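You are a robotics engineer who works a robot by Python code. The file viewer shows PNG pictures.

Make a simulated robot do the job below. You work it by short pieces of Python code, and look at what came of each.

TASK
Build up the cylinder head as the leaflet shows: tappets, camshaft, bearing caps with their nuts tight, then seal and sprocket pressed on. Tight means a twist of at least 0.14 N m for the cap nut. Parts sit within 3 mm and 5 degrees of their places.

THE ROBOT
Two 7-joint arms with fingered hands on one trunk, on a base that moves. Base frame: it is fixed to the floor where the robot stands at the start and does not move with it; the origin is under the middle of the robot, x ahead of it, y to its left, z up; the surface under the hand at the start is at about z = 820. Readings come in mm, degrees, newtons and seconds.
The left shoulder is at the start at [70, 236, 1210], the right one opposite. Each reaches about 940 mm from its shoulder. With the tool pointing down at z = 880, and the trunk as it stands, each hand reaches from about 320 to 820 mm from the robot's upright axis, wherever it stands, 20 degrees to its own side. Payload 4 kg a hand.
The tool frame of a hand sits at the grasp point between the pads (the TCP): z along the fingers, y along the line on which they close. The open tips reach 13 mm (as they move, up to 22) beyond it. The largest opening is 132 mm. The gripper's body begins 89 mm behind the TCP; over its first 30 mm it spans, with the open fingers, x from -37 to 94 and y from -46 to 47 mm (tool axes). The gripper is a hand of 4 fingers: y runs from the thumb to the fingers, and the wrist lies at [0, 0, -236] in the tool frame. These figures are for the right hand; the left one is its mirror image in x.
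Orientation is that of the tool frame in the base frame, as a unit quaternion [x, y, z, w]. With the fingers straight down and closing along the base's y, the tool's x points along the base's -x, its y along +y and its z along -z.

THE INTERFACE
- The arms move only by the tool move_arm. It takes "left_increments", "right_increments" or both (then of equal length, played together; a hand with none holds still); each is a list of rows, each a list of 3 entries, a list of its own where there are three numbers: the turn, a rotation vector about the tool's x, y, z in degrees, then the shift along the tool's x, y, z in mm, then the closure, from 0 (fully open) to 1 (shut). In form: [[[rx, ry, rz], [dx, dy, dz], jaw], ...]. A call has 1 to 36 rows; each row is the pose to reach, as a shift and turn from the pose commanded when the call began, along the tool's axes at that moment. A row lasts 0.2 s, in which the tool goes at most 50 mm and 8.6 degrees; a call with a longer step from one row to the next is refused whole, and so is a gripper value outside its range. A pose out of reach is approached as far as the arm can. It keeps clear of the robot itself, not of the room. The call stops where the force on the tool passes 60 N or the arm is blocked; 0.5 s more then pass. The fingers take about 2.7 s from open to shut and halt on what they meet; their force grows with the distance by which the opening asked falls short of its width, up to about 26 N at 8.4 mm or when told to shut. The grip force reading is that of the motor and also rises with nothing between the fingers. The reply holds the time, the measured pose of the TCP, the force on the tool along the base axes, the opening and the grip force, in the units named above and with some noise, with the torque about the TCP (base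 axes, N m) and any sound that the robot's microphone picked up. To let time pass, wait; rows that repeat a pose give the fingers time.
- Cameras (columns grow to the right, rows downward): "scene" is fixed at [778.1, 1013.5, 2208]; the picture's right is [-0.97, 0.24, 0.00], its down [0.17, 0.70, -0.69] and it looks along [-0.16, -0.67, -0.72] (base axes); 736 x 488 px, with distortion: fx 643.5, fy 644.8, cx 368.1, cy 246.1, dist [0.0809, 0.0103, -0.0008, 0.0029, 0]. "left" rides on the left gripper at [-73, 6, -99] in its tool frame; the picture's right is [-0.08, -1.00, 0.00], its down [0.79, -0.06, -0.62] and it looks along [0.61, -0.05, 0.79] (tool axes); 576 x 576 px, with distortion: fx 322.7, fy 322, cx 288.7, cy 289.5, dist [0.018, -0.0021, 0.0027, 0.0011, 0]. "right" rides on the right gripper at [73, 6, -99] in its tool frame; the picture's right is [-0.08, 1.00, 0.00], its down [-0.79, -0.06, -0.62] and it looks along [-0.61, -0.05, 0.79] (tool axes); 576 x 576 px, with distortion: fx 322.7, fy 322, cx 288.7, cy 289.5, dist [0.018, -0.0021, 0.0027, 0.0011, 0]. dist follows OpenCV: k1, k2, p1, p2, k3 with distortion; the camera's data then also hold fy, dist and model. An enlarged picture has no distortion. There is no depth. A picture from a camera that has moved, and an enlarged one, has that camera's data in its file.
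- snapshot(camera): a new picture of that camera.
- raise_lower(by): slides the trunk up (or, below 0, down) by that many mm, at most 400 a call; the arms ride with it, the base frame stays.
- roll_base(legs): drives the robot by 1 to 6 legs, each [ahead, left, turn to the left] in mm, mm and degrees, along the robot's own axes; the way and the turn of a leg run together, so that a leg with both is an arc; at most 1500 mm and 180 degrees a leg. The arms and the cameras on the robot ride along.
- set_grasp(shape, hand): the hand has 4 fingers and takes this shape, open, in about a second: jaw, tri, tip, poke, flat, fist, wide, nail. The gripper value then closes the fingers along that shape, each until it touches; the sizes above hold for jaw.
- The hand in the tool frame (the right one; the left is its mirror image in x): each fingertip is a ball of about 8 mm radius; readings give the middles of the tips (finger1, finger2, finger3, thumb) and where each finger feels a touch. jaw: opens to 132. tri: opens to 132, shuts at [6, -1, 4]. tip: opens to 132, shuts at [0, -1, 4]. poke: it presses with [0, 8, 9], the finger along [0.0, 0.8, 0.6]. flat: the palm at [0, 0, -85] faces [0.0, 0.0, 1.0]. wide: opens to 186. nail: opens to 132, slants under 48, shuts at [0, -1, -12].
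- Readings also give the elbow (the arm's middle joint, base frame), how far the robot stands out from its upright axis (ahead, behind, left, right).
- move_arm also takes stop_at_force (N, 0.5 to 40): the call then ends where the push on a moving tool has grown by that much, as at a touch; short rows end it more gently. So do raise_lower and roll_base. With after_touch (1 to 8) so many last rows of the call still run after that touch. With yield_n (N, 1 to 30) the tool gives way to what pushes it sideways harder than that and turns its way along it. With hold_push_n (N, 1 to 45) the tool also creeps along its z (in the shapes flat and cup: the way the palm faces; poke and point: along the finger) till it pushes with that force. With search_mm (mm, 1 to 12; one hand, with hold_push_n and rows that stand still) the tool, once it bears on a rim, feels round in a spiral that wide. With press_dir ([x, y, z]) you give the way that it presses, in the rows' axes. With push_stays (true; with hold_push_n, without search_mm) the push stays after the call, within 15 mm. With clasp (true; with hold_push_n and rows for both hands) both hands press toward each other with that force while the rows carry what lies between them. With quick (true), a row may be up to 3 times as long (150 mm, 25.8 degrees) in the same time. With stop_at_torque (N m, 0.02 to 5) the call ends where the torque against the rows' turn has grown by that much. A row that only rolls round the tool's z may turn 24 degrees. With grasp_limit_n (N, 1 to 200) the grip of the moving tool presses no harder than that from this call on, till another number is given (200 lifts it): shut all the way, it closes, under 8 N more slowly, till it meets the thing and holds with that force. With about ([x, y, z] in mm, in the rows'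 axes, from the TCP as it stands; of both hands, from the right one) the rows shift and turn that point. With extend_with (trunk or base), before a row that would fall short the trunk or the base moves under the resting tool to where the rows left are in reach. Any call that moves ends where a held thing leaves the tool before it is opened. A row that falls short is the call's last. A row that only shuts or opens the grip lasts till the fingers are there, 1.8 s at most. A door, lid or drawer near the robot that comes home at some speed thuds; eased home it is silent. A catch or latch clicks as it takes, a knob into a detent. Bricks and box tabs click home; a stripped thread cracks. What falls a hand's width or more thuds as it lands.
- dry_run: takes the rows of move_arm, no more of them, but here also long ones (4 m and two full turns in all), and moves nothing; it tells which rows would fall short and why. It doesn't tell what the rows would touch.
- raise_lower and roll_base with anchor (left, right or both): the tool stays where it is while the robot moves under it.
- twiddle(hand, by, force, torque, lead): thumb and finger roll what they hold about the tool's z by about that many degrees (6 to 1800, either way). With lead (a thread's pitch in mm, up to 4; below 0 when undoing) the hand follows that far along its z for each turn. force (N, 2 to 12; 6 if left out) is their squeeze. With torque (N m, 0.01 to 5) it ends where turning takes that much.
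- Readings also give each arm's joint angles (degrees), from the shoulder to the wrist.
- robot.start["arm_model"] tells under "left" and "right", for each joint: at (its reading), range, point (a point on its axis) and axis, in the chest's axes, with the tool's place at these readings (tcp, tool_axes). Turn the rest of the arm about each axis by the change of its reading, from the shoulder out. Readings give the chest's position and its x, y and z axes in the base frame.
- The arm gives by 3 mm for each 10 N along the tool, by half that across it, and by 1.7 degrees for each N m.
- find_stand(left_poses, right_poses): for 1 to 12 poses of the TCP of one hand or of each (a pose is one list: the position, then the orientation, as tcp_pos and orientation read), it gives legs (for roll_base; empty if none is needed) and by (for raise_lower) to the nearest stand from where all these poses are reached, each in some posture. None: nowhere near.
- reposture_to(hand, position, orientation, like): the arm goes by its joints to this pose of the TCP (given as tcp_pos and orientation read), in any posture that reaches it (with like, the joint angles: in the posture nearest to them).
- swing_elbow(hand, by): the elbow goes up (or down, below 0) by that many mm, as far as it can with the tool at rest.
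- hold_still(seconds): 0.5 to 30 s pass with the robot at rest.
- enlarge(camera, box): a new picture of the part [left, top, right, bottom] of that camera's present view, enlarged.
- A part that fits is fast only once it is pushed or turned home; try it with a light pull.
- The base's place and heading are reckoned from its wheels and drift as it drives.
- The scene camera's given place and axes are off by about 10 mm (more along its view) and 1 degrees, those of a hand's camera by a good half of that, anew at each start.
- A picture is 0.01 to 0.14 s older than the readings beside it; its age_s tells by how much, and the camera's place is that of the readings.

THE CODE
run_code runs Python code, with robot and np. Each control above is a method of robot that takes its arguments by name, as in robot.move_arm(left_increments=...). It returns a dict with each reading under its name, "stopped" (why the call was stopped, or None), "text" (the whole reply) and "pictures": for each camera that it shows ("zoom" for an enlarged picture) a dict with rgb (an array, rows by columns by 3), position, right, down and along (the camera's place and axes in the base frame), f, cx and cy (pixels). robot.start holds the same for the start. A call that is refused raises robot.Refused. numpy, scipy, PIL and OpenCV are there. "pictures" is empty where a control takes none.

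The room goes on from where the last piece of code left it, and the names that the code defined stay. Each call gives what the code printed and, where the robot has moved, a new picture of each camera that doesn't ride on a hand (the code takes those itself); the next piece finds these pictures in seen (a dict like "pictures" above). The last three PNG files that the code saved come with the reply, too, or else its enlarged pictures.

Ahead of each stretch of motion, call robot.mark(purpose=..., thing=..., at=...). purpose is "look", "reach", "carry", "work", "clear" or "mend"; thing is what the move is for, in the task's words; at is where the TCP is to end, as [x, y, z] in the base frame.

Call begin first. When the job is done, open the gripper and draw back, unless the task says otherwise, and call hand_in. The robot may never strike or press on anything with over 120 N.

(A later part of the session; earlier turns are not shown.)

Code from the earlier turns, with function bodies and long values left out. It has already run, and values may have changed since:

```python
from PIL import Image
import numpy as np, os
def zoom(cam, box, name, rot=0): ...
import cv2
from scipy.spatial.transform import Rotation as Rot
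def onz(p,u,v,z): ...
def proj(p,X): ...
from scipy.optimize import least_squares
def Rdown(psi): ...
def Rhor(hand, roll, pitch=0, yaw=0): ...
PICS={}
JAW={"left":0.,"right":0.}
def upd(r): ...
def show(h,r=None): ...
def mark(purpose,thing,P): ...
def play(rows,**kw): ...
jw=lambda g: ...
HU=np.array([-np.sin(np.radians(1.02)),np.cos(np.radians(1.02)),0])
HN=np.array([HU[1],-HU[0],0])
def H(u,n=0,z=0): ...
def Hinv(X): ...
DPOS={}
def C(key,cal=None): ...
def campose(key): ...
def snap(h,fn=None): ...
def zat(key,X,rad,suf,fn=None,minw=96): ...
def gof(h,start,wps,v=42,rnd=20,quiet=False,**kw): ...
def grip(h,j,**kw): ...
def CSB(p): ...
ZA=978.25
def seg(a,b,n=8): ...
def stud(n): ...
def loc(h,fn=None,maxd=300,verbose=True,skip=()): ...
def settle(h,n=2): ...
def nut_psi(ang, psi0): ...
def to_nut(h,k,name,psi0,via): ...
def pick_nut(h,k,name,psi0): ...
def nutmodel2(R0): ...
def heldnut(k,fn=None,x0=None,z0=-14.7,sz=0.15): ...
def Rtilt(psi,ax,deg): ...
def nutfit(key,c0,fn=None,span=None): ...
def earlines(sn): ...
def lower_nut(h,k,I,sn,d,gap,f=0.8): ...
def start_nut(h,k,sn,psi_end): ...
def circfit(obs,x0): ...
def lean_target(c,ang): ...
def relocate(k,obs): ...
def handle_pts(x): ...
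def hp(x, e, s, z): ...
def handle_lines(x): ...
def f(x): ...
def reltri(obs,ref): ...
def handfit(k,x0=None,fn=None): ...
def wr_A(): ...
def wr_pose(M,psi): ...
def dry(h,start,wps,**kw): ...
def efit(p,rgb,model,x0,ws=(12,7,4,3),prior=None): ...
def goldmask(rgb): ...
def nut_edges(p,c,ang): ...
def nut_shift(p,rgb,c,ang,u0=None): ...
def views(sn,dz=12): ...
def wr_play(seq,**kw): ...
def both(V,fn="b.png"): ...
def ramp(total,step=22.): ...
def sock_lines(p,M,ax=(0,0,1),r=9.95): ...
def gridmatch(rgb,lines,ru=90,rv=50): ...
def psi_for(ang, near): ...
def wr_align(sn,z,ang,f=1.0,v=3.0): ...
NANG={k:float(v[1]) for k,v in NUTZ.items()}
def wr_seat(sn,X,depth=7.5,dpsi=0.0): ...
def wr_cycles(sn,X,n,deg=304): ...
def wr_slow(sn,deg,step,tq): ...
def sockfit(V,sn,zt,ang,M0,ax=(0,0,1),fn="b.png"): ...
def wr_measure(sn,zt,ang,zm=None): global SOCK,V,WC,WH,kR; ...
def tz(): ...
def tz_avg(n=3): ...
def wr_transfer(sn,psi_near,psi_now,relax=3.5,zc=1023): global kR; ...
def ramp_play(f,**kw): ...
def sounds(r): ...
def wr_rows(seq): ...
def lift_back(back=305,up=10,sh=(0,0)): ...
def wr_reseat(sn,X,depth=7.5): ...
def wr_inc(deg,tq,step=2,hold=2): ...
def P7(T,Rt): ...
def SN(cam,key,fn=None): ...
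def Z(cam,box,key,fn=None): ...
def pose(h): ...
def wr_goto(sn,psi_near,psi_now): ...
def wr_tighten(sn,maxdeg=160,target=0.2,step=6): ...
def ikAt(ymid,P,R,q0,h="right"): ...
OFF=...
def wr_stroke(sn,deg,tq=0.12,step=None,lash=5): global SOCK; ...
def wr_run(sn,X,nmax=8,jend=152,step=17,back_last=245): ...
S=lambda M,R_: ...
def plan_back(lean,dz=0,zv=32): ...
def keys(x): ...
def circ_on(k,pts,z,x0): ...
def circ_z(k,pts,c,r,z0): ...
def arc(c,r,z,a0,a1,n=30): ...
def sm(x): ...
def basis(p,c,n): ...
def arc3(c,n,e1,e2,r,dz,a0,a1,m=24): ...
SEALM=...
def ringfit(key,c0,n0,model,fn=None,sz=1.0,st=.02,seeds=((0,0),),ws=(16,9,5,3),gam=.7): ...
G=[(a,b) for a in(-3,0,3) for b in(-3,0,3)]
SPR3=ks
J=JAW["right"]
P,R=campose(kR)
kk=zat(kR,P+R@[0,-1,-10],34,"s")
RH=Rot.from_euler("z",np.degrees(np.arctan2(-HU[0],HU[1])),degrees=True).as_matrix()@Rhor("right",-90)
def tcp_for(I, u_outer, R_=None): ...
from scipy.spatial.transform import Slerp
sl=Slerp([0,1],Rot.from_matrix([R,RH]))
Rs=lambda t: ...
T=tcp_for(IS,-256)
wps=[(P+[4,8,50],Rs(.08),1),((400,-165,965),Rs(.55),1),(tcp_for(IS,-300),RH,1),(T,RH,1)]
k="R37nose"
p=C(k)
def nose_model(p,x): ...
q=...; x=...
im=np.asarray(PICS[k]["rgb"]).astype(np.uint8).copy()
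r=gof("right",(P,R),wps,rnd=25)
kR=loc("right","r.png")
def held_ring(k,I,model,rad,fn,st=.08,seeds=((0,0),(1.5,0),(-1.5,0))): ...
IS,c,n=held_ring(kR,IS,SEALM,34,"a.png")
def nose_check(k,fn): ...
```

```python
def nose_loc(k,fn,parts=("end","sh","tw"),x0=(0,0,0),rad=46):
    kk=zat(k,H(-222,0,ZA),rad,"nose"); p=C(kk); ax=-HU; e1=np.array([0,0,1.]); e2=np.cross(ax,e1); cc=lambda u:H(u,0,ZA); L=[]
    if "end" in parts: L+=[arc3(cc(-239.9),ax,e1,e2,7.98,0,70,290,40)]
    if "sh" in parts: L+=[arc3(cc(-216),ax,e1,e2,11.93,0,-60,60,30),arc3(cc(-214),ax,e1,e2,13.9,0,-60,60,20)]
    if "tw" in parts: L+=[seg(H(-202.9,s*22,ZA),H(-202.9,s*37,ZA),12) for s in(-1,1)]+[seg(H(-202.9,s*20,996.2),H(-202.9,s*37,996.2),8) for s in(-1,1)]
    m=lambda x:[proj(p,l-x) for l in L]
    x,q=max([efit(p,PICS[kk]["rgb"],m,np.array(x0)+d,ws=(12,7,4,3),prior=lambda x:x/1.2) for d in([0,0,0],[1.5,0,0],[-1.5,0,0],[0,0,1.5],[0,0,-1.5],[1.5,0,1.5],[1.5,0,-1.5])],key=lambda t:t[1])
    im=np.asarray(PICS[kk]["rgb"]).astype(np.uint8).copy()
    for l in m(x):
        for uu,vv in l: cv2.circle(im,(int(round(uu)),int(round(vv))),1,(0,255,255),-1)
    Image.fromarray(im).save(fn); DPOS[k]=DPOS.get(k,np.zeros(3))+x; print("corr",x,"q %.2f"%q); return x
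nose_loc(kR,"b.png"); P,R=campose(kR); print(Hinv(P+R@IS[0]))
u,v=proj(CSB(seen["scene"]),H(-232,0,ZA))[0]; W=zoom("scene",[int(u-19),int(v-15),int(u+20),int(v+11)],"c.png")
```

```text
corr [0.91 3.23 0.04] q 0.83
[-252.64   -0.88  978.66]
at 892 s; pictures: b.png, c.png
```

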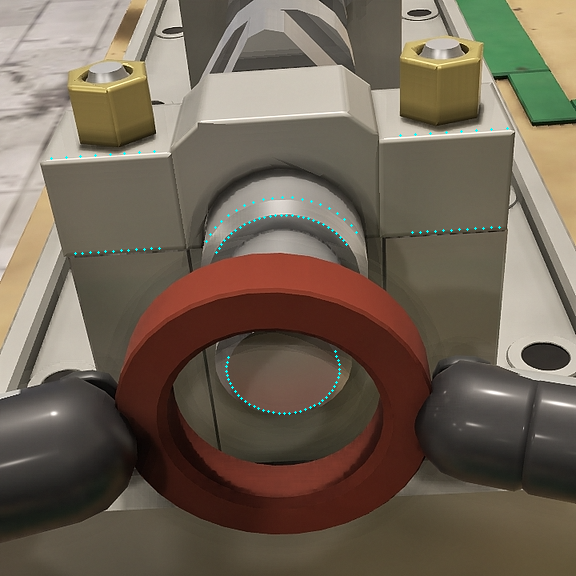

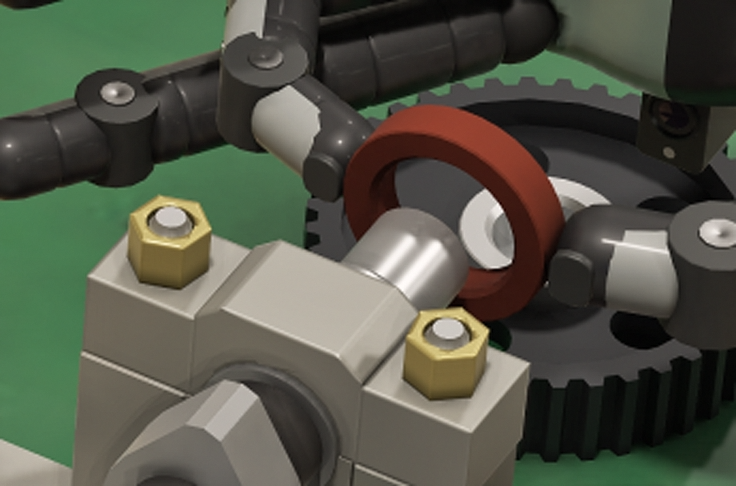

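```python
def scene_ring(W,cface,model,fn,sn="SRf"):
    p=CSB(W); rgb=W["rgb"]; sh=[]
    for s_ in("SRf","SRn"):
        x,q,L=nut_shift(p,rgb,np.r_[stud(s_)[:2],1005.9],NANG[s_]); sh.append(x[:2]); print(s_,x,"q %.2f"%q)
    sh=np.mean(sh,0)+[2,2]; n=HU.copy(); e1,e2=basis(p,cface,n)
    L0=[proj(p,arc3(cface,n,e1,e2,*a))+sh for a in model]
    x,q=max([efit(p,rgb,lambda x:[l+x for l in L0],s_,ws=(10,6,3)) for s_ in([0,0],[8,0],[-8,0],[0,8],[0,-8])],key=lambda t:t[1])
    J=np.array([proj(p,cface+e)[0]-proj(p,cface)[0] for e in(HN,np.array([0,0,1.]))]).T; print("scene: dn,dz if u is right",np.linalg.solve(J,x),"q %.2f"%q, "per mm of u",np.linalg.solve(J,proj(p,cface+HU)[0]-proj(p,cface)[0]))
    im=np.asarray(rgb).astype(np.uint8).copy()
    for l in L0:
        for uu,vv in l+x: cv2.circle(im,(int(round(uu)),int(round(vv))),1,(0,255,255),-1)
    Image.fromarray(im).save(fn)
scene_ring(W,P+R@IS[0]+9*HU,[(21.0,-.43,-55,55),(15.42,0,-50,50),(21.05,-8.6,-50,50),(20.65,0,90,130),(20.65,0,230,270)],"c.png")
```

```text
SRf [ 29.21 -16.78   7.8 ] q 0.99
SRn [ 24.72 -14.52   8.33] q 0.94
scene: dn,dz if u is right [-0.25  0.92] q 0.78 per mm of u [ 0.45 -0.95]
at 892 s; pictures: c.png
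```

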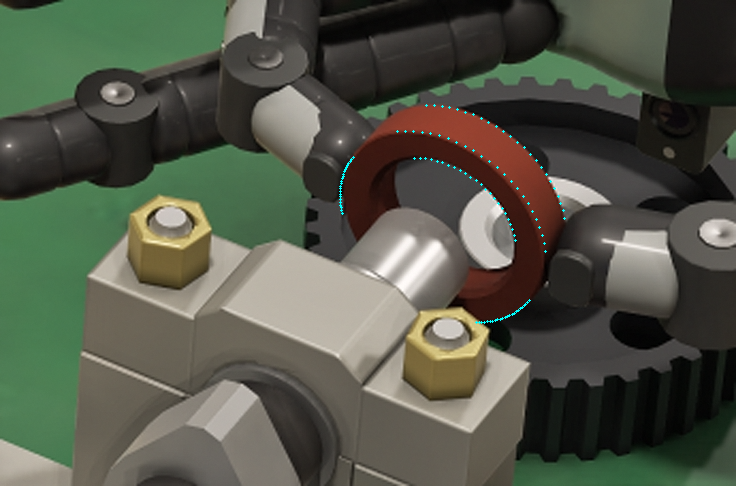

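```python
OFF=OFF+np.array([0.9,2.8,0]); mark("work","seal",tcp_for(IS,-212))
def push_rows(lat,ds,j=1.0,rv=(0,0,0),nl=2):
    P,R=pose("right"); return [[(np.array(rv)*min(1,(i+1)/nl)).tolist(),(R.T@(np.array(lat)*min(1,(i+1)/nl)+d*HU)).tolist(),j] for i,d in enumerate(ds)]
lat=0.9*HN+np.array([0,0,-0.7])
r=play({"right":push_rows(lat,[4,9,14,19,23,26,28,30,32,34,36,38,39.5,41])},stop_at_force=4); show("right",r)
kR=snap("right","r.png"); IS,c,n=held_ring(kR,IS,SEALM[:4],34,"a.png")
```

```text
right t 895.3 P [417.61  -5.59 977.4 ] psi -88.8 z [-0.021, 1.0, -0.0] F [ 0.99  0.01 -2.3 ] T [ 0.03 -0.01 -0.03] gap 36.5 grip 8.1 stopped: stopped in row 14 (right hand): the force on the tool changed by as much as was asked; the commanded pose now lies on the row's line, as far along as the tool got
   tips [[23.1, 89.0, -2.1], [-0.3, 26.8, -11.8], [-23.5, 88.2, -0.4], [-0.6, -28.0, -11.6]] q [20.0, 67.9, -48.1, 94.6, -36.4, 64.4, 115.9]
   > right_touch: [-, [0.8, 19.9, -11.0], -, [-0.9, -21.2, -10.1]]
   > right joints allow a turn about the tool's z of: [80.0, -340.0]
   > stopped in row 14 (right hand): the force on the tool changed by as much as was asked; the commanded pose now lies on the row's line, as far along as the tool got
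outer face (head) [-214.95   -0.25  978.21] tilt n,z (deg) [ 1.41 -0.4 ] q 0.71 tool [  0.88  -0.66 -13.12]
at 895 s; pictures: scene, r.png, a.png
```

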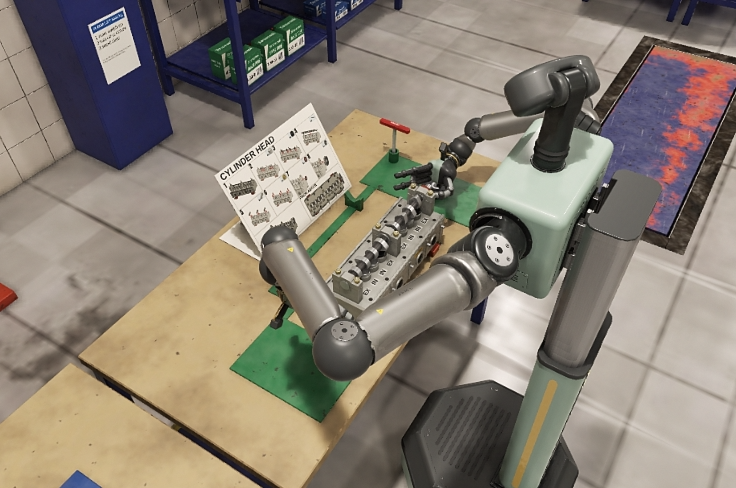

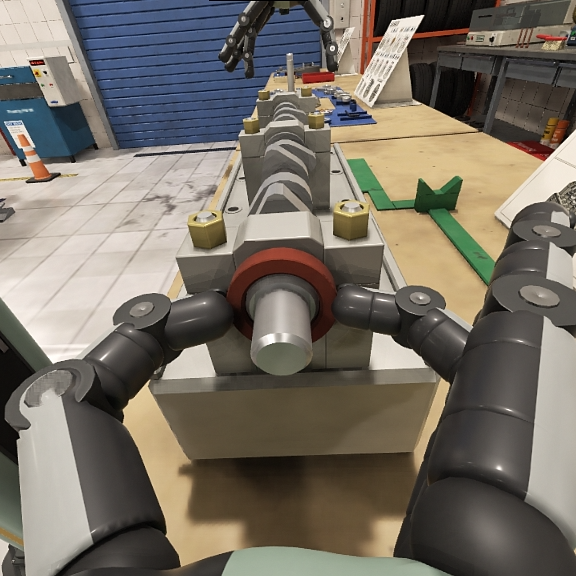

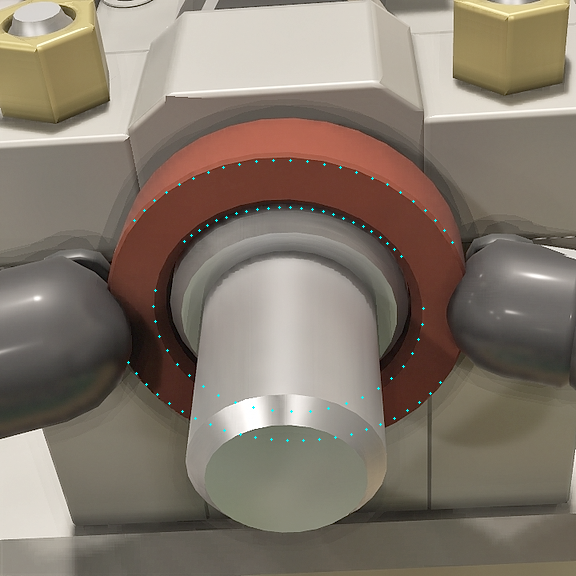

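```python
r=play({"right":[[[0,0,0],[0,0,0],1.0]]*7},grasp_limit_n=16,hold_push_n=14); show("right",r); sounds(r)
kR=snap("right","r.png"); nose_loc(kR,"b.png",parts=("end","tw")); IS,c,n=held_ring(kR,IS,[SEALM[0],SEALM[2],SEALM[6]],34,"a.png",st=.02)
```

```text
right t 896.9 P [417.87   1.13 977.3 ] psi -89.0 z [-0.017, 1.0, -0.001] F [ -0.95 -12.18  -1.8 ] T [ 0.02  0.01 -0.02] gap 36.8 grip 15.6 stopped: None
   tips [[23.1, 89.0, -2.1], [0.7, 25.3, -12.1], [-23.5, 88.2, -0.4], [-0.9, -27.7, -14.4]] q [19.2, 67.3, -47.1, 95.5, -35.8, 62.9, 116.9]
   > right_touch: [-, [0.7, 21.2, -10.8], -, [-0.8, -21.8, -12.8]]
   > right joints allow a turn about the tool's z of: [70.0, -330.0]
   > heard: snap
   >> heard: snap
corr [ 1.15 -2.97  3.58] q 0.88
outer face (head) [-206.16   -0.6   975.2 ] tilt n,z (deg) [-0.44  6.87] q 1.00 tool [-4.14 -1.53 -7.32]
at 897 s; pictures: scene, r.png, b.png, a.png
```

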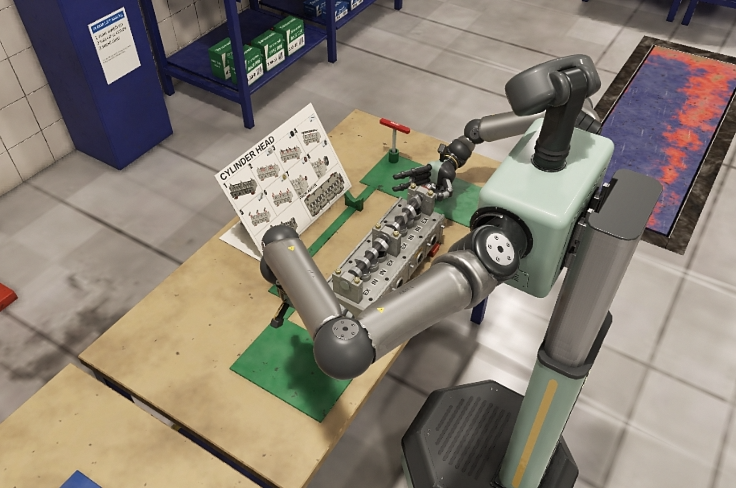

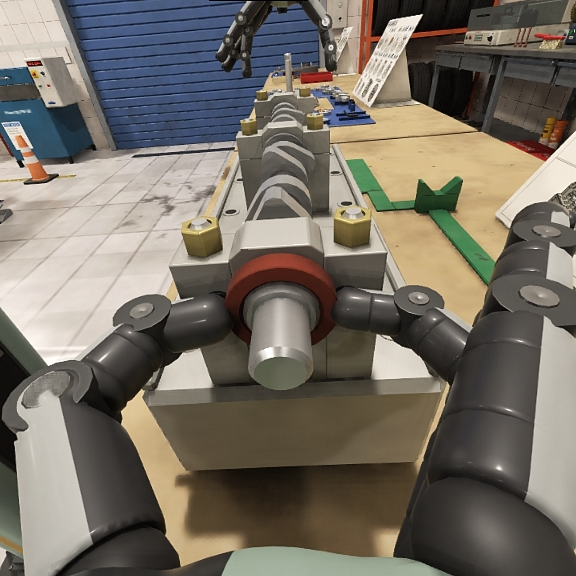

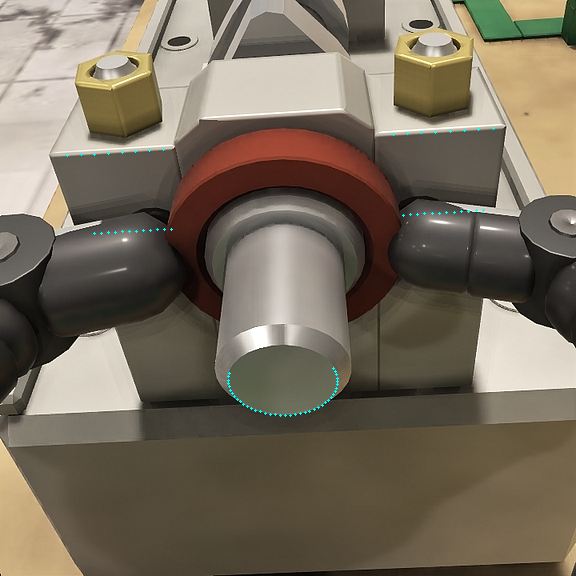

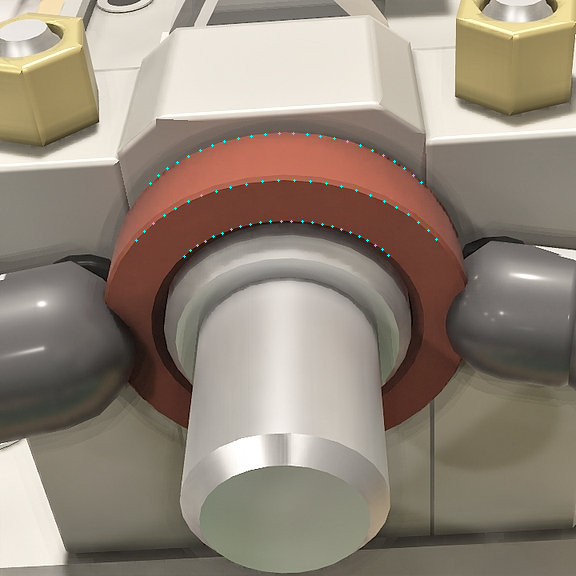

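```python
r=play({"right":[[[0,0,0],[0,0,-z],1.0] for z in (1.5,3,4.3,5.4,6.2,6.2,6.2)]},stop_at_force=19); show("right",r); sounds(r)
kR=snap("right","r.png"); kk=zat(kR,H(-218,0,ZA),34,"s","a.png")
u,v=proj(CSB(seen["scene"]),H(-215,0,ZA))[0]; W=zoom("scene",[int(u-19),int(v-15),int(u+20),int(v+11)],"c.png")
```

```text
right t 898.5 P [417.73   0.56 977.4 ] psi -89.1 z [-0.016, 1.0, 0.0] F [ 0.21 -4.66 -0.5 ] T [-0.02 -0.02 -0.08] gap 35.8 grip 16.1 stopped: None
   tips [[23.1, 89.0, -2.1], [0.7, 25.3, -12.1], [-23.5, 88.2, -0.4], [-0.9, -27.7, -14.4]] q [19.2, 67.4, -47.2, 95.3, -35.9, 63.4, 116.5]
   > right_touch: [-, [1.5, 19.6, -10.7], -, [-0.9, -20.4, -12.3]]
   > right joints allow a turn about the tool's z of: [80.0, -340.0]
at 898 s; pictures: scene, r.png, a.png, c.png
```

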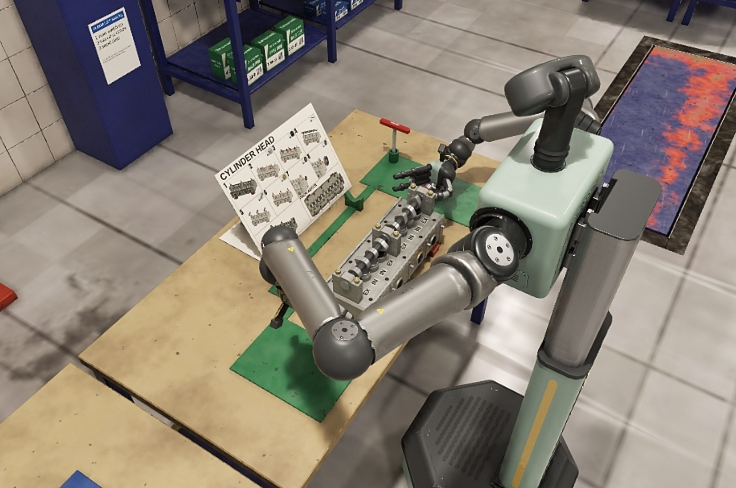

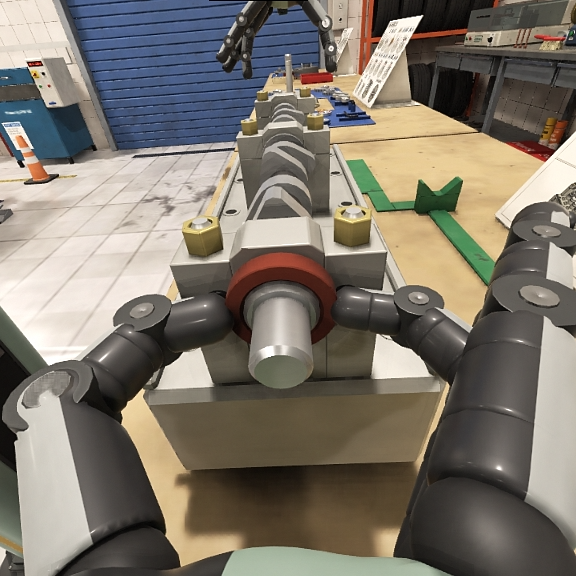

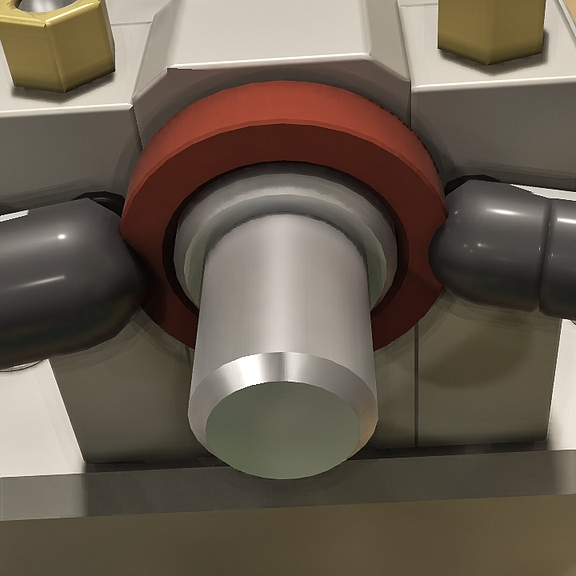

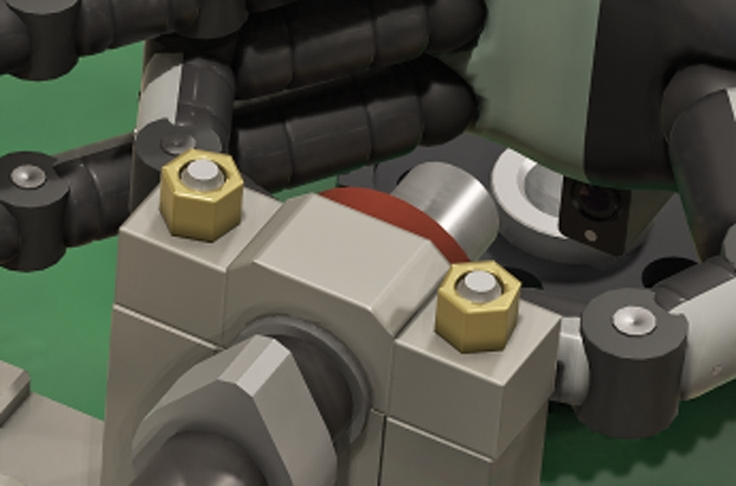

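```python
r=play({"right":[[[0,0,0],[0,0,-z],1.0] for z in (1.5,3,4.3,5.5,6.5,6.5,6.5)]},stop_at_force=11); show("right",r); sounds(r)
kR=snap("right","r.png"); kk=zat(kR,H(-218,0,ZA),34,"s","a.png")
```

```text
right t 900.0 P [418.64  -3.1  977.  ] psi -88.7 z [-0.022, 1.0, 0.0] F [-0.76  3.38 -1.6 ] T [ 0.05  0.05 -0.01] gap 34.4 grip 15.8 stopped: None
   tips [[23.1, 89.0, -2.1], [-0.6, 25.1, -11.3], [-23.5, 88.2, -0.4], [0.6, -27.5, -13.1]] q [19.8, 67.6, -47.7, 94.7, -36.5, 64.1, 116.0]
   > right_touch: [-, [1.0, 20.7, -11.0], -, [-1.6, -21.2, -10.0]]
   > right joints allow a turn about the tool's z of: [80.0, -340.0]
at 900 s; pictures: scene, r.png, a.png
```

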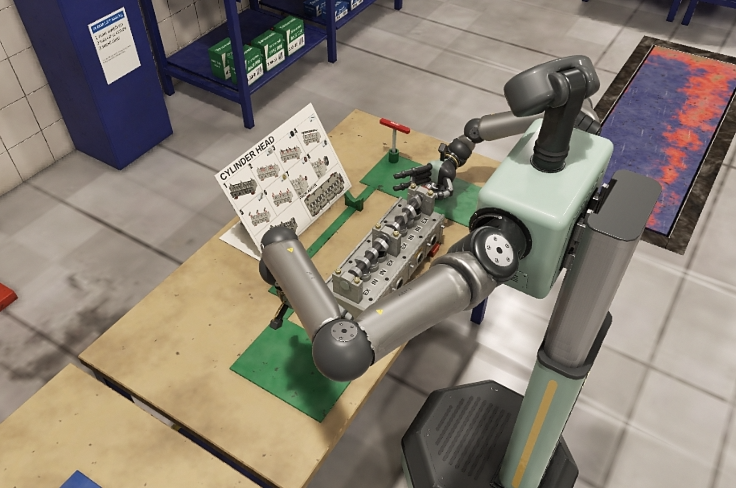

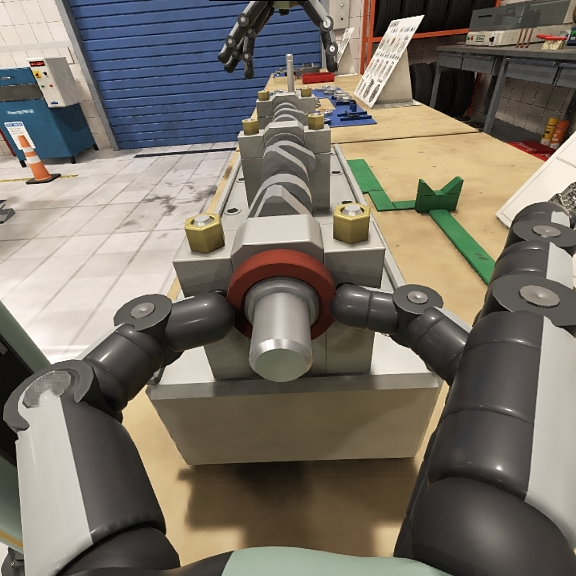

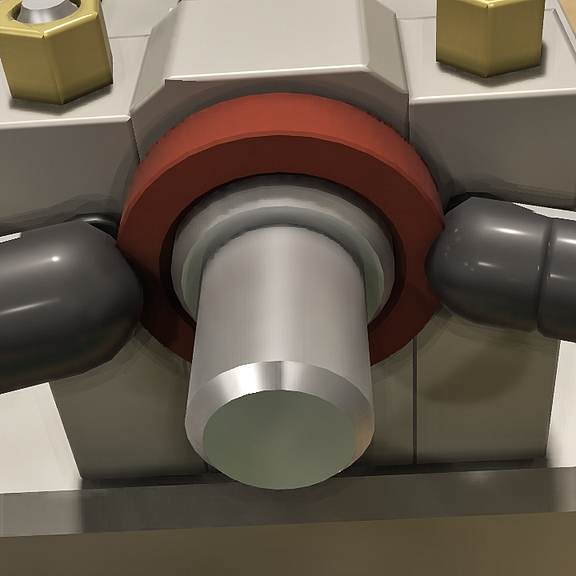

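```python
p=C(SPR3); rgb=PICS[SPR3]["rgb"]
def pts_on(pts,z): return np.array([onz(p,u,v,z) for u,v in pts])
def cfit2(X,x0=(470,-200,20)):
    s=least_squares(lambda x:np.hypot(X[:,0]-x[0],X[:,1]-x[1])-x[2],x0); return s.x,round(np.abs(s.fun).max(),2)
tipsT=[(280,142),(238,145),(196,152),(322,143),(364,150),(39,310),(57,352),(117,400),(196,428),(282,435),(365,425),(445,396),(500,350),(527,290),(520,247),(485,196),(85,207),(45,262)]
tipsB=[(277,61),(237,64),(198,71),(318,62),(356,68),(392,79),(425,93),(163,82),(130,97)]
for z in (842,844,846): print(z,"teeth top",cfit2(pts_on(tipsT,z)))
hub=[(196,310),(282,258),(368,300),(282,357),(225,272),(340,270),(222,343),(345,338)]
rim=[(75,290),(280,165),(488,275),(280,418),(140,200),(420,192),(135,378),(430,370)]
for z in (844,846,848): print(z,"hub",cfit2(pts_on(hub,z)),"rim",cfit2(pts_on(rim,z)))
for z in (824.7,826,828): print(z,"teeth bottom",np.hypot(*(pts_on(tipsB,z)[:,:2]-cfit2(pts_on(tipsT,844))[0][:2]).T).round(1))
print(p["position"])
```

```text
842 teeth top (array([ 472.83, -201.44,   49.26]), np.float64(1.19))
844 teeth top (array([ 469.89, -201.29,   48.48]), np.float64(1.17))
846 teeth top (array([ 466.95, -201.13,   47.7 ]), np.float64(1.16))
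844 hub (array([ 470.04, -201.35,   16.81]), np.float64(0.46)) rim (array([ 468.32, -201.39,   41.02]), np.float64(1.61))
846 hub (array([ 467.1 , -201.2 ,   16.54]), np.float64(0.45)) rim (array([ 465.41, -201.24,   40.37]), np.float64(1.58))
848 hub (array([ 464.16, -201.04,   16.27]), np.float64(0.44)) rim (array([ 462.5 , -201.08,   39.71]), np.float64(1.56))
824.7 teeth bottom [49.4 49.4 49.5 49.5 49.4 49.2 49.1 49.5 49.6]
826 teeth bottom [50.6 50.6 50.7 50.7 50.6 50.2 50.  50.6 50.5]
828 teeth bottom [52.5 52.4 52.4 52.5 52.3 51.8 51.5 52.2 52. ]
[ 286.59 -191.6   968.76]
at 900 s; pictures: none, as the robot has not moved
```

```python
mark("clear","seal",H(-250,0,978))
r=play({"right":[[[0,0,0],[0,0,0.8],jw(48)],[[0,0,0],[0,0,-5],jw(48)],[[0,0,0],[0,0,-18],jw(48)],[[0,0,0],[0,0,-34],jw(56)]]}); show("right",r)
kR=snap("right","r.png"); nose_loc(kR,"b.png",parts=("end","sh","tw"))
kk=zat(kR,H(-212,0,ZA),34,"s"); p=C(kk); ax=-HU; e1=np.array([0,0,1.]); e2=np.cross(ax,e1)
def sm(x): 
    c=H(x[0],x[1],ZA+x[2]); return [proj(p,arc3(c,ax,e1,e2,*a)) for a in ((21,-.43,-75,75),(20.62,0,85,135),(20.62,0,225,275),(15.42,0,-110,110))]
x,q=max([efit(p,PICS[kk]["rgb"],sm,[u0,0,0],ws=(8,5,3),prior=lambda x:x[1:]/.3) for u0 in(-211,-212,-213,-214)],key=lambda t:t[1]); print("seal outer face",x,q)
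im=np.asarray(PICS[kk]["rgb"]).astype(np.uint8).copy()
for l in sm(x):
    for uu,vv in l: cv2.circle(im,(int(round(uu)),int(round(vv))),1,(0,255,255),-1)
Image.fromarray(im).save("a.png")
```

```text
right t 902.3 P [417.6  -38.33 978.6 ] psi -88.8 z [-0.021, 1.0, -0.002] F [ 0.22 -0.35  0.1 ] T [-0.02 -0.01 -0.02] gap 54.8 grip 0.0 stopped: None
   tips [[23.5, 101.6, -11.4], [0.1, 36.0, -5.8], [-21.9, 101.7, -12.7], [0.1, -38.0, -7.3]] q [22.4, 69.7, -50.3, 90.6, -39.5, 69.3, 112.5]
   > right joints allow a turn about the tool's z of: [80.0, -350.0]
corr [ 1.72 -0.76  0.37] q 0.95
seal outer face [-212.98   -0.08   -0.62] 0.96875
at 902 s; pictures: scene, r.png, b.png, a.png
```

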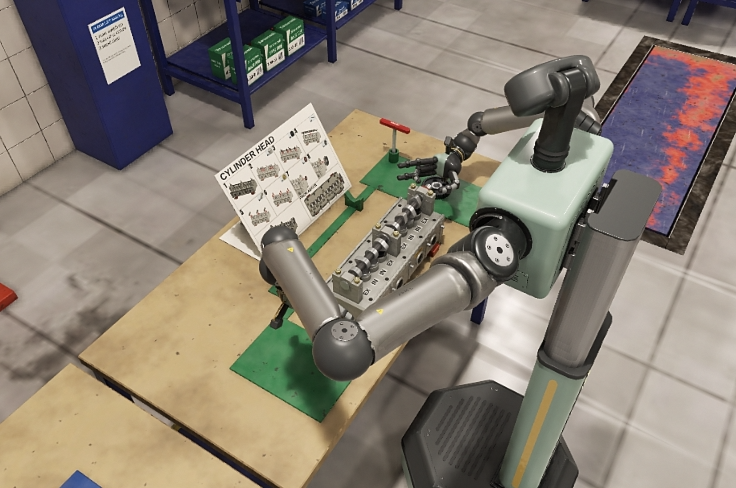

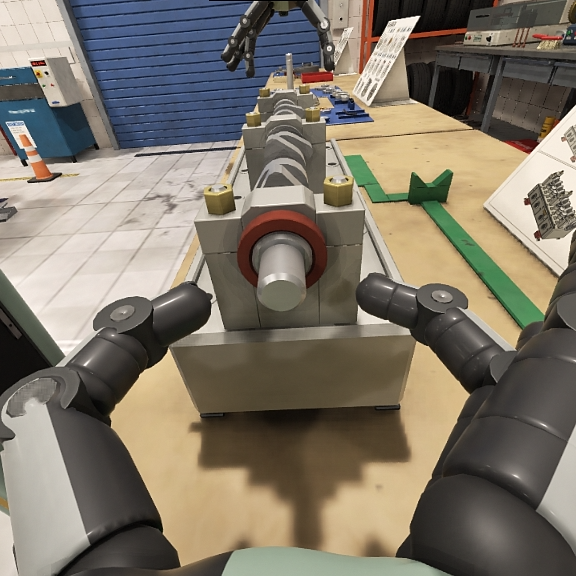

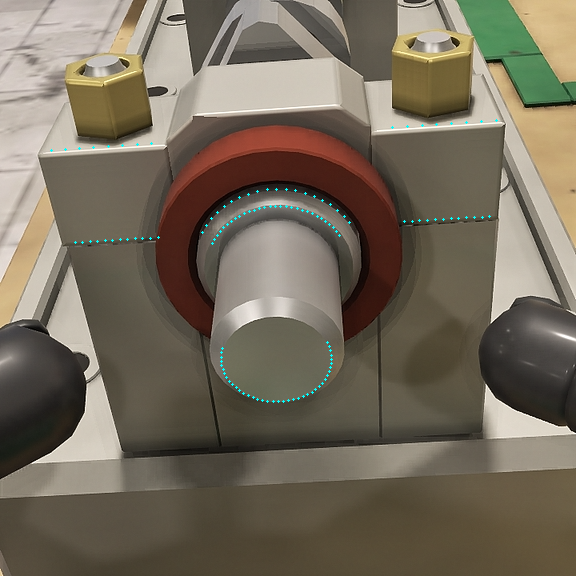

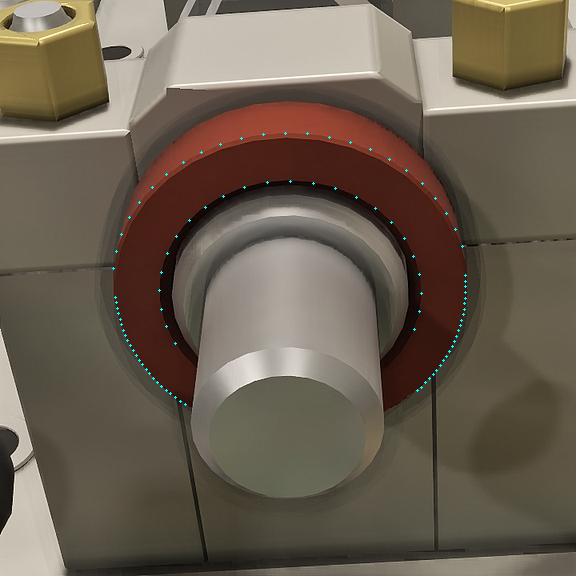

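```python
SPR=np.array([467.9,-198.4,845.5]); P,R=pose("right"); Rg=Rdown(-89); T=np.r_[SPR[:2]-(Rg@[0,-1,0])[:2],884]; mark("reach","sprocket",np.r_[T[:2],841])
sl=Slerp([0,1],Rot.from_matrix([R,Rg])); Rs=lambda t:sl(t).as_matrix()
wps=[(P+[2,-35,2],Rs(.08),0.45),((450,-160,955),Rs(.65),0.2),(T+[0,4,28],Rg,0.05),(T,Rg,0.0)]
dry("right",(P,R),wps,rnd=25)
r=gof("right",(P,R),wps,rnd=25)
upd(robot.set_grasp(shape="jaw",hand="right")); JAW["right"]=0
kR=snap("right","r.png"); kk=zat(kR,SPR,58,"p")
SPRM=[(16.0,0,100,260),(16.5,-.5,-60,60),(11.7,0,0,345),(10.2,-1.5,110,250)]
c,n,q=ringfit(kk,SPR,(0,0,1),SPRM,"a.png",sz=.3,st=.001,seeds=G); print(c,q)
```

```text
16 every row is in reach
right fingertips at the last pose, as now bent (base frame): [[272.0, -532.0, 895.0], [209.0, -502.0, 889.0], [239.0, -564.0, 895.0], [156.0, -449.0, 890.0]]
right t 906.0 P [ 470.17 -198.09  882.3 ] psi -89.1 z [0.002, 0.006, -1.0] F [-0.22  0.63 -0.6 ] T [-0.02 -0.01  0.  ] gap 116.9 grip 0.1 stopped: None
   tips [[23.5, 101.6, -11.4], [0.1, 70.1, 5.0], [-21.9, 101.7, -12.7], [-0.5, -68.8, 4.1]] q [75.3, 67.2, -88.8, 101.5, -78.6, -7.9, 123.3]
   > right joints allow a turn about the tool's z of: [50.0, -300.0]
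[ 466.27 -195.96  847.7 ] 0.90625
at 907 s; pictures: scene, r.png, a.png
```

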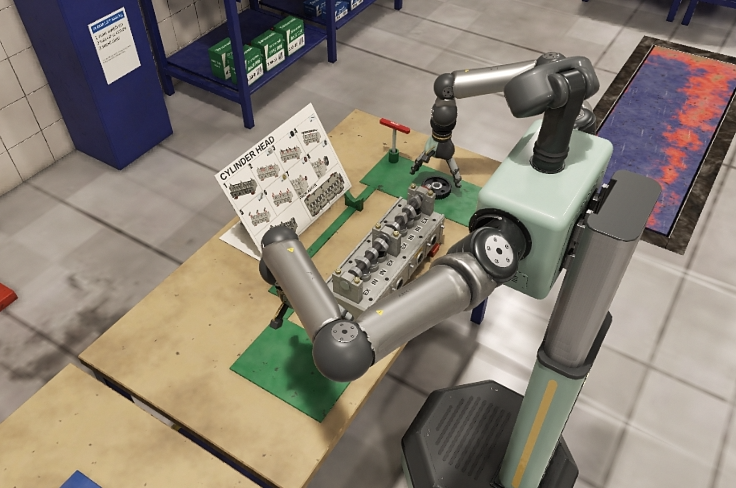

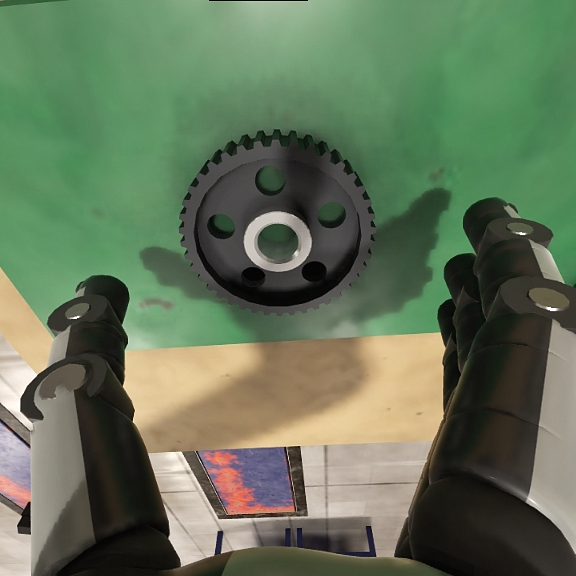

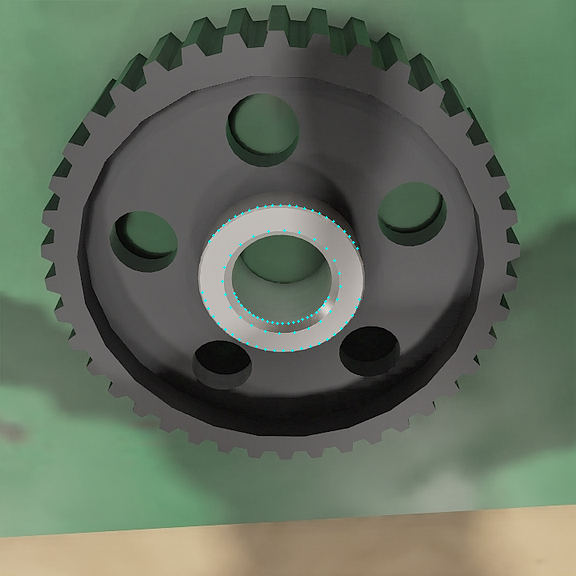

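```python
p=C(kk); rgb=PICS[kk]["rgb"]; n0=np.array([0,0,1.]); ZT=845.3
def m(x):
    c=np.r_[x[:2],ZT]; e1,e2=basis(p,c,n0); return [proj(p,arc3(c,n0,e1,e2,*a)) for a in ((x[2],0,100,260),(x[2]+.4,-.4,-60,60),(x[3],0,0,345),(x[3]-x[4],-x[4],110,250),(x[5],0,70,290,60))]
x,q=efit(p,rgb,m,[466.3,-197.5,16.3,11.9,1.5,41],ws=(10,6,3)); print(x,q)
SPRM=[(x[2],0,100,260),(x[2]+.4,-.4,-60,60),(x[3],0,0,345),(x[3]-x[4],-x[4],110,250),(x[5],0,70,290,60)]; SPR=np.r_[x[:2],ZT]
P,R=campose(kR); T=np.r_[SPR[:2]-(Rg@[0,-1,0])[:2],ZT-4.2]
r=gof("right",(P,R),[(T+[0,0,22],Rg,jw(120)),(T,Rg,jw(112))],v=12,rnd=5,stop_at_force=4)
r=grip("right",1.0,grasp_limit_n=200); r=play({"right":[[[0,0,0],[0,0,0],1.0]]*3}); show("right",r)
kR=snap("right","r.png")
```

```text
[ 466.07 -197.4    16.55   11.62    1.48   40.42] 0.9551282051282052
right t 909.2 P [ 466.78 -198.42  842.7 ] psi -89.0 z [-0.005, -0.007, -1.0] F [-0.21  0.07  0.5 ] T [-0.01 -0.02  0.01] gap 114.3 grip 3.2 stopped: None
   tips [[22.6, 63.9, 4.8], [0.0, 65.2, 4.2], [-23.2, 64.0, 4.9], [0.1, -65.0, 4.0]] q [70.7, 65.3, -90.6, 98.4, -73.2, -10.8, 121.5]
   > right joints allow a turn about the tool's z of: [50.0, -300.0]
right t 912.3 P [ 467.   -198.35  842.9 ] psi -89.0 z [-0.0, -0.006, -1.0] F [1.88 1.94 1.7 ] T [-0.01  0.01 -0.03] gap 82.3 grip 26.2 stopped: None
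   tips [[23.3, 47.1, 4.5], [-0.1, 52.5, 4.4], [-23.0, 47.9, 5.1], [0.4, -54.1, 4.0]] q [70.7, 65.4, -90.6, 98.4, -73.2, -10.8, 121.5]
   > right_touch: [[21.7, 41.4, 4.1], [1.4, 47.7, 4.4], [-22.5, 43.0, 5.0], [-1.4, -47.9, 1.4]]
   > right joints allow a turn about the tool's z of: [50.0, -300.0]
at 912 s; pictures: scene, r.png
```

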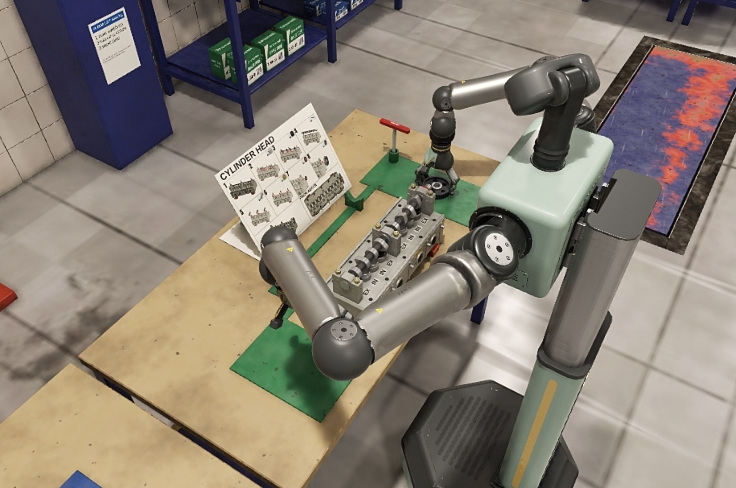

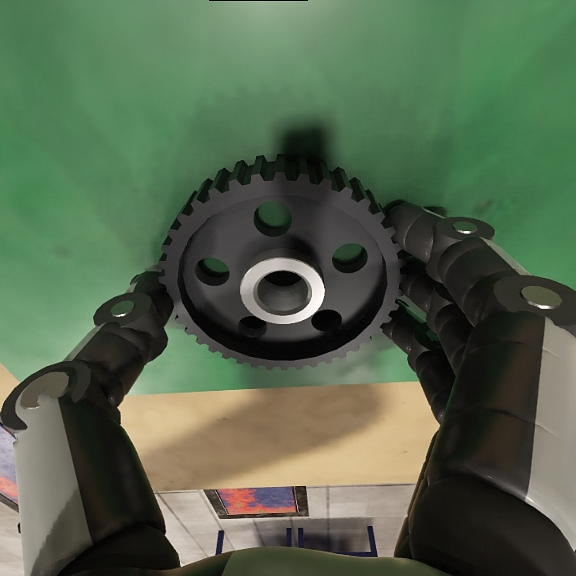

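```python
mark("carry","sprocket",H(-232,0,978))
r=play({"right":[[[0,0,0],[0,0,-z],1.0] for z in (3,9,19,32,42)]}); show("right",r)
kR=snap("right","r.png"); IP=(np.array([0,-0.5,-3.5]),np.array([0,0,-1.])); IP,c,n=held_ring(kR,IP,SPRM,52,"a.png",st=.05,seeds=G); print(IP)
```

```text
right t 913.7 P [ 467.19 -197.28  884.5 ] psi -89.0 z [-0.003, -0.007, -1.0] F [-0.36  0.35 -3.6 ] T [-0.01  0.04 -0.01] gap 82.2 grip 26.0 stopped: None
   tips [[23.3, 47.1, 4.5], [-0.1, 52.5, 4.4], [-23.0, 47.9, 5.1], [0.4, -54.1, 4.0]] q [78.4, 67.3, -92.7, 102.6, -78.0, -7.6, 124.7]
   > right_touch: [[20.9, 42.0, 4.5], [1.5, 47.5, 5.0], [-21.8, 42.1, 5.1], [-1.6, -47.7, 1.5]]
   > right joints allow a turn about the tool's z of: [50.0, -300.0]
outer face (head) [-395.73   44.86  886.51] tilt n,z (deg) [ -0.02 -57.3 ] q 0.98 tool [ 0.27 -0.73 -3.23]
(array([ 0.27, -0.73, -3.23]), array([-0.01, -0.  , -1.  ]))
at 914 s; pictures: scene, r.png, a.png
```

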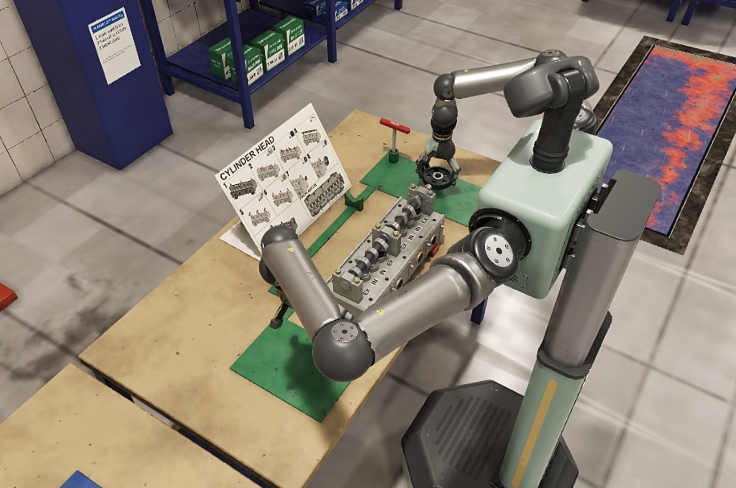

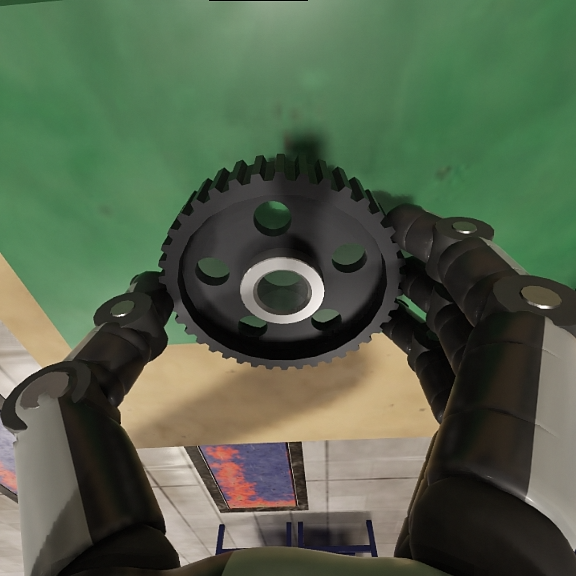

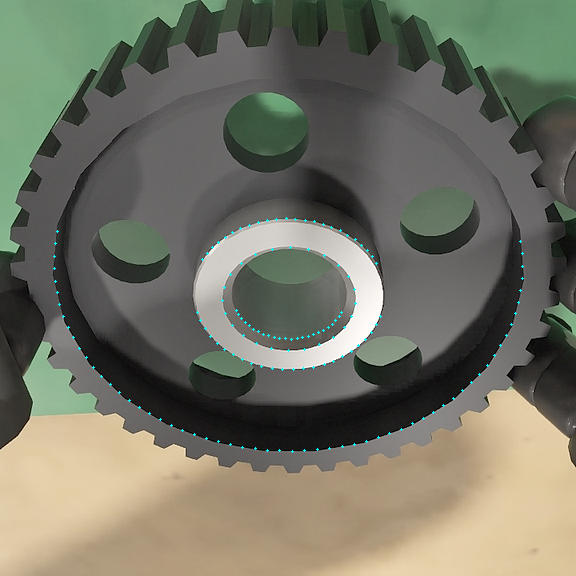

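```python
import os,glob
fs=sorted(glob.glob("*_zoom.png")+glob.glob("*/*_zoom.png")); print(os.getcwd(),len(fs),fs[:3],fs[-3:])
print([k for k in PICS if k.startswith(("R39","R42","R43","R44"))][:40])
print(os.listdir(".")[:30])
```

```text
/workdir/runs/start0 1308 ['pics/002_zoom.png', 'pics/005_zoom.png', 'pics/006_zoom.png'] ['pics/997_zoom.png', 'pics/998_zoom.png', 'pics/999_zoom.png']
['R39', 'R39hN3', 'R39hN4', 'R39hF3', 'R39hF4', 'R39hSRf', 'R39hSRn', 'R39s', 'R42', 'R42hN2', 'R42hN3', 'R42hF1', 'R42hF2', 'R42hF3', 'R42hF4', 'R42hSMf', 'R42hSMn', 'R42n', 'R43', 'R43hN2', 'R43hN3', 'R43hF1', 'R43hF2', 'R43hF3', 'R43hF4', 'R43hSMf', 'R43hSMn', 'R43n', 'R44', 'R44hN2', 'R44hN3', 'R44hF1', 'R44hF2', 'R44hF3', 'R44hF4', 'R44hSMf', 'R44hSMn', 'R44n']
['now.json', '.link', 'r.png', '.new', 'a.png', '.mark', 'c.png', 'scene.png', '.shown', 'z1.png', 'l0.png', 'l.png', 'held.png', 'printed.txt', 'pics', 'r0.png', 'b.png']
at 914 s; pictures: none, as the robot has not moved
```

```python
ref=np.asarray(PICS["R39s"]["rgb"]).astype(np.int16); fs=sorted(glob.glob("pics/*_zoom.png"),key=lambda f:int(os.path.basename(f).split("_")[0])); hit=None
for i,f in enumerate(fs):
    nb=int(os.path.basename(f).split("_")[0])
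    if not 900<nb<1300: continue
    im=np.asarray(Image.open(f).convert("RGB"))
    if im.shape==ref.shape and np.abs(im-ref).mean()<0.5: hit=i; break
print(fs[hit:hit+4]); im=Image.open(fs[hit+1]).convert("RGB").rotate(180); im.crop((200,240,460,500)).resize((1040,1040),Image.BICUBIC).save("a.png"); LEAF8=fs[hit+1]
```

```text
['pics/1123_zoom.png', 'pics/1125_zoom.png', 'pics/1126_zoom.png', 'pics/1127_zoom.png']
at 914 s; pictures: a.png
```

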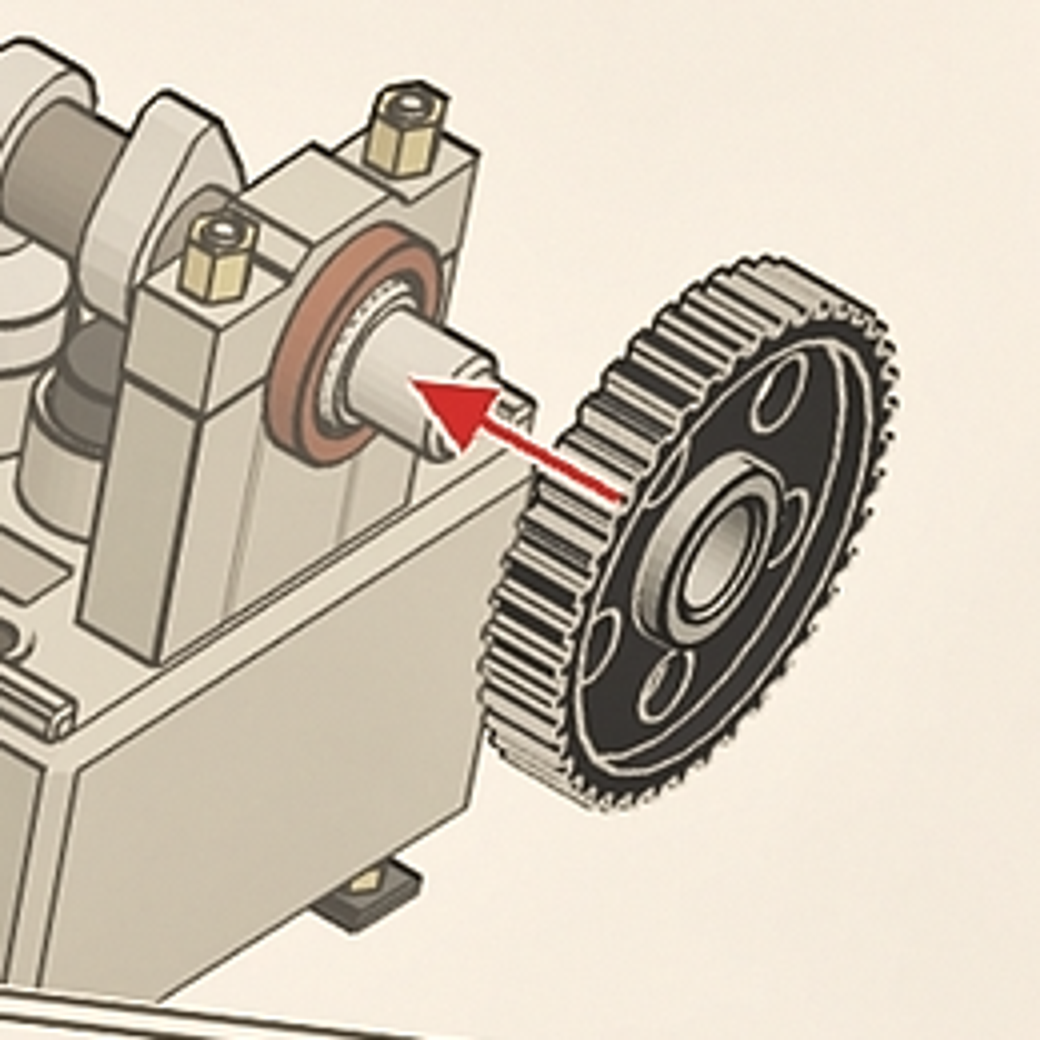

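```python
P,R=campose(kR); p=C(kR+"s"); cw=P+R@IP[0]; an=[]
for u,v in((266,131),(440,220),(131,251)):
    X=onz(p,u,v,cw[2]-7); d=R.T@(X-cw); an.append(np.degrees(np.arctan2(d[1],d[0]))); print(np.hypot(*d[:2]).round(1),round(an[-1],1))
h0=np.mean([(a+36)%72-36 for a in an]); print("hole angle from tool x",h0)
Rz=Rot.from_euler("z",np.degrees(np.arctan2(-HU[0],HU[1])),degrees=True).as_matrix(); best=None
for roll in np.arange(-90,-30,.5):
    R_=Rz@Rhor("right",roll); dn=min(np.degrees(np.arccos(-(R_@[np.cos(np.radians(h0+72*i)),np.sin(np.radians(h0+72*i)),0])[2])) for i in range(5))
    if best is None or dn<best[0]: best=(dn,roll,R_)
print(best); RS=best[2]
sl=Slerp([0,1],Rot.from_matrix([R,RS])); Rs=lambda t:sl(t).as_matrix()
T=tcp_for(IP,-268,RS); wps=[(P+[-4,6,40],Rs(.15),1),((430,-165,968),Rs(.7),1),(tcp_for(IP,-315,RS),RS,1),(T,RS,1)]
dry("right",(P,R),wps,rnd=25)
```

```text
29.3 -2.2
29.1 68.9
28.8 -73.7
hole angle from tool x -2.336396217126681
(np.float64(0.16360378287285285), np.float64(-56.5), array([[-0.55,  0.83, -0.02],
       [-0.01,  0.01,  1.  ],
       [ 0.83,  0.55, -0.  ]]))
17 every row is in reach
right fingertips at the last pose, as now bent (base frame): [[265.0, -365.0, 1025.0], [277.0, -377.0, 1009.0], [283.0, -383.0, 987.0], [213.0, -315.0, 951.0]]
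at 914 s; pictures: scene
```

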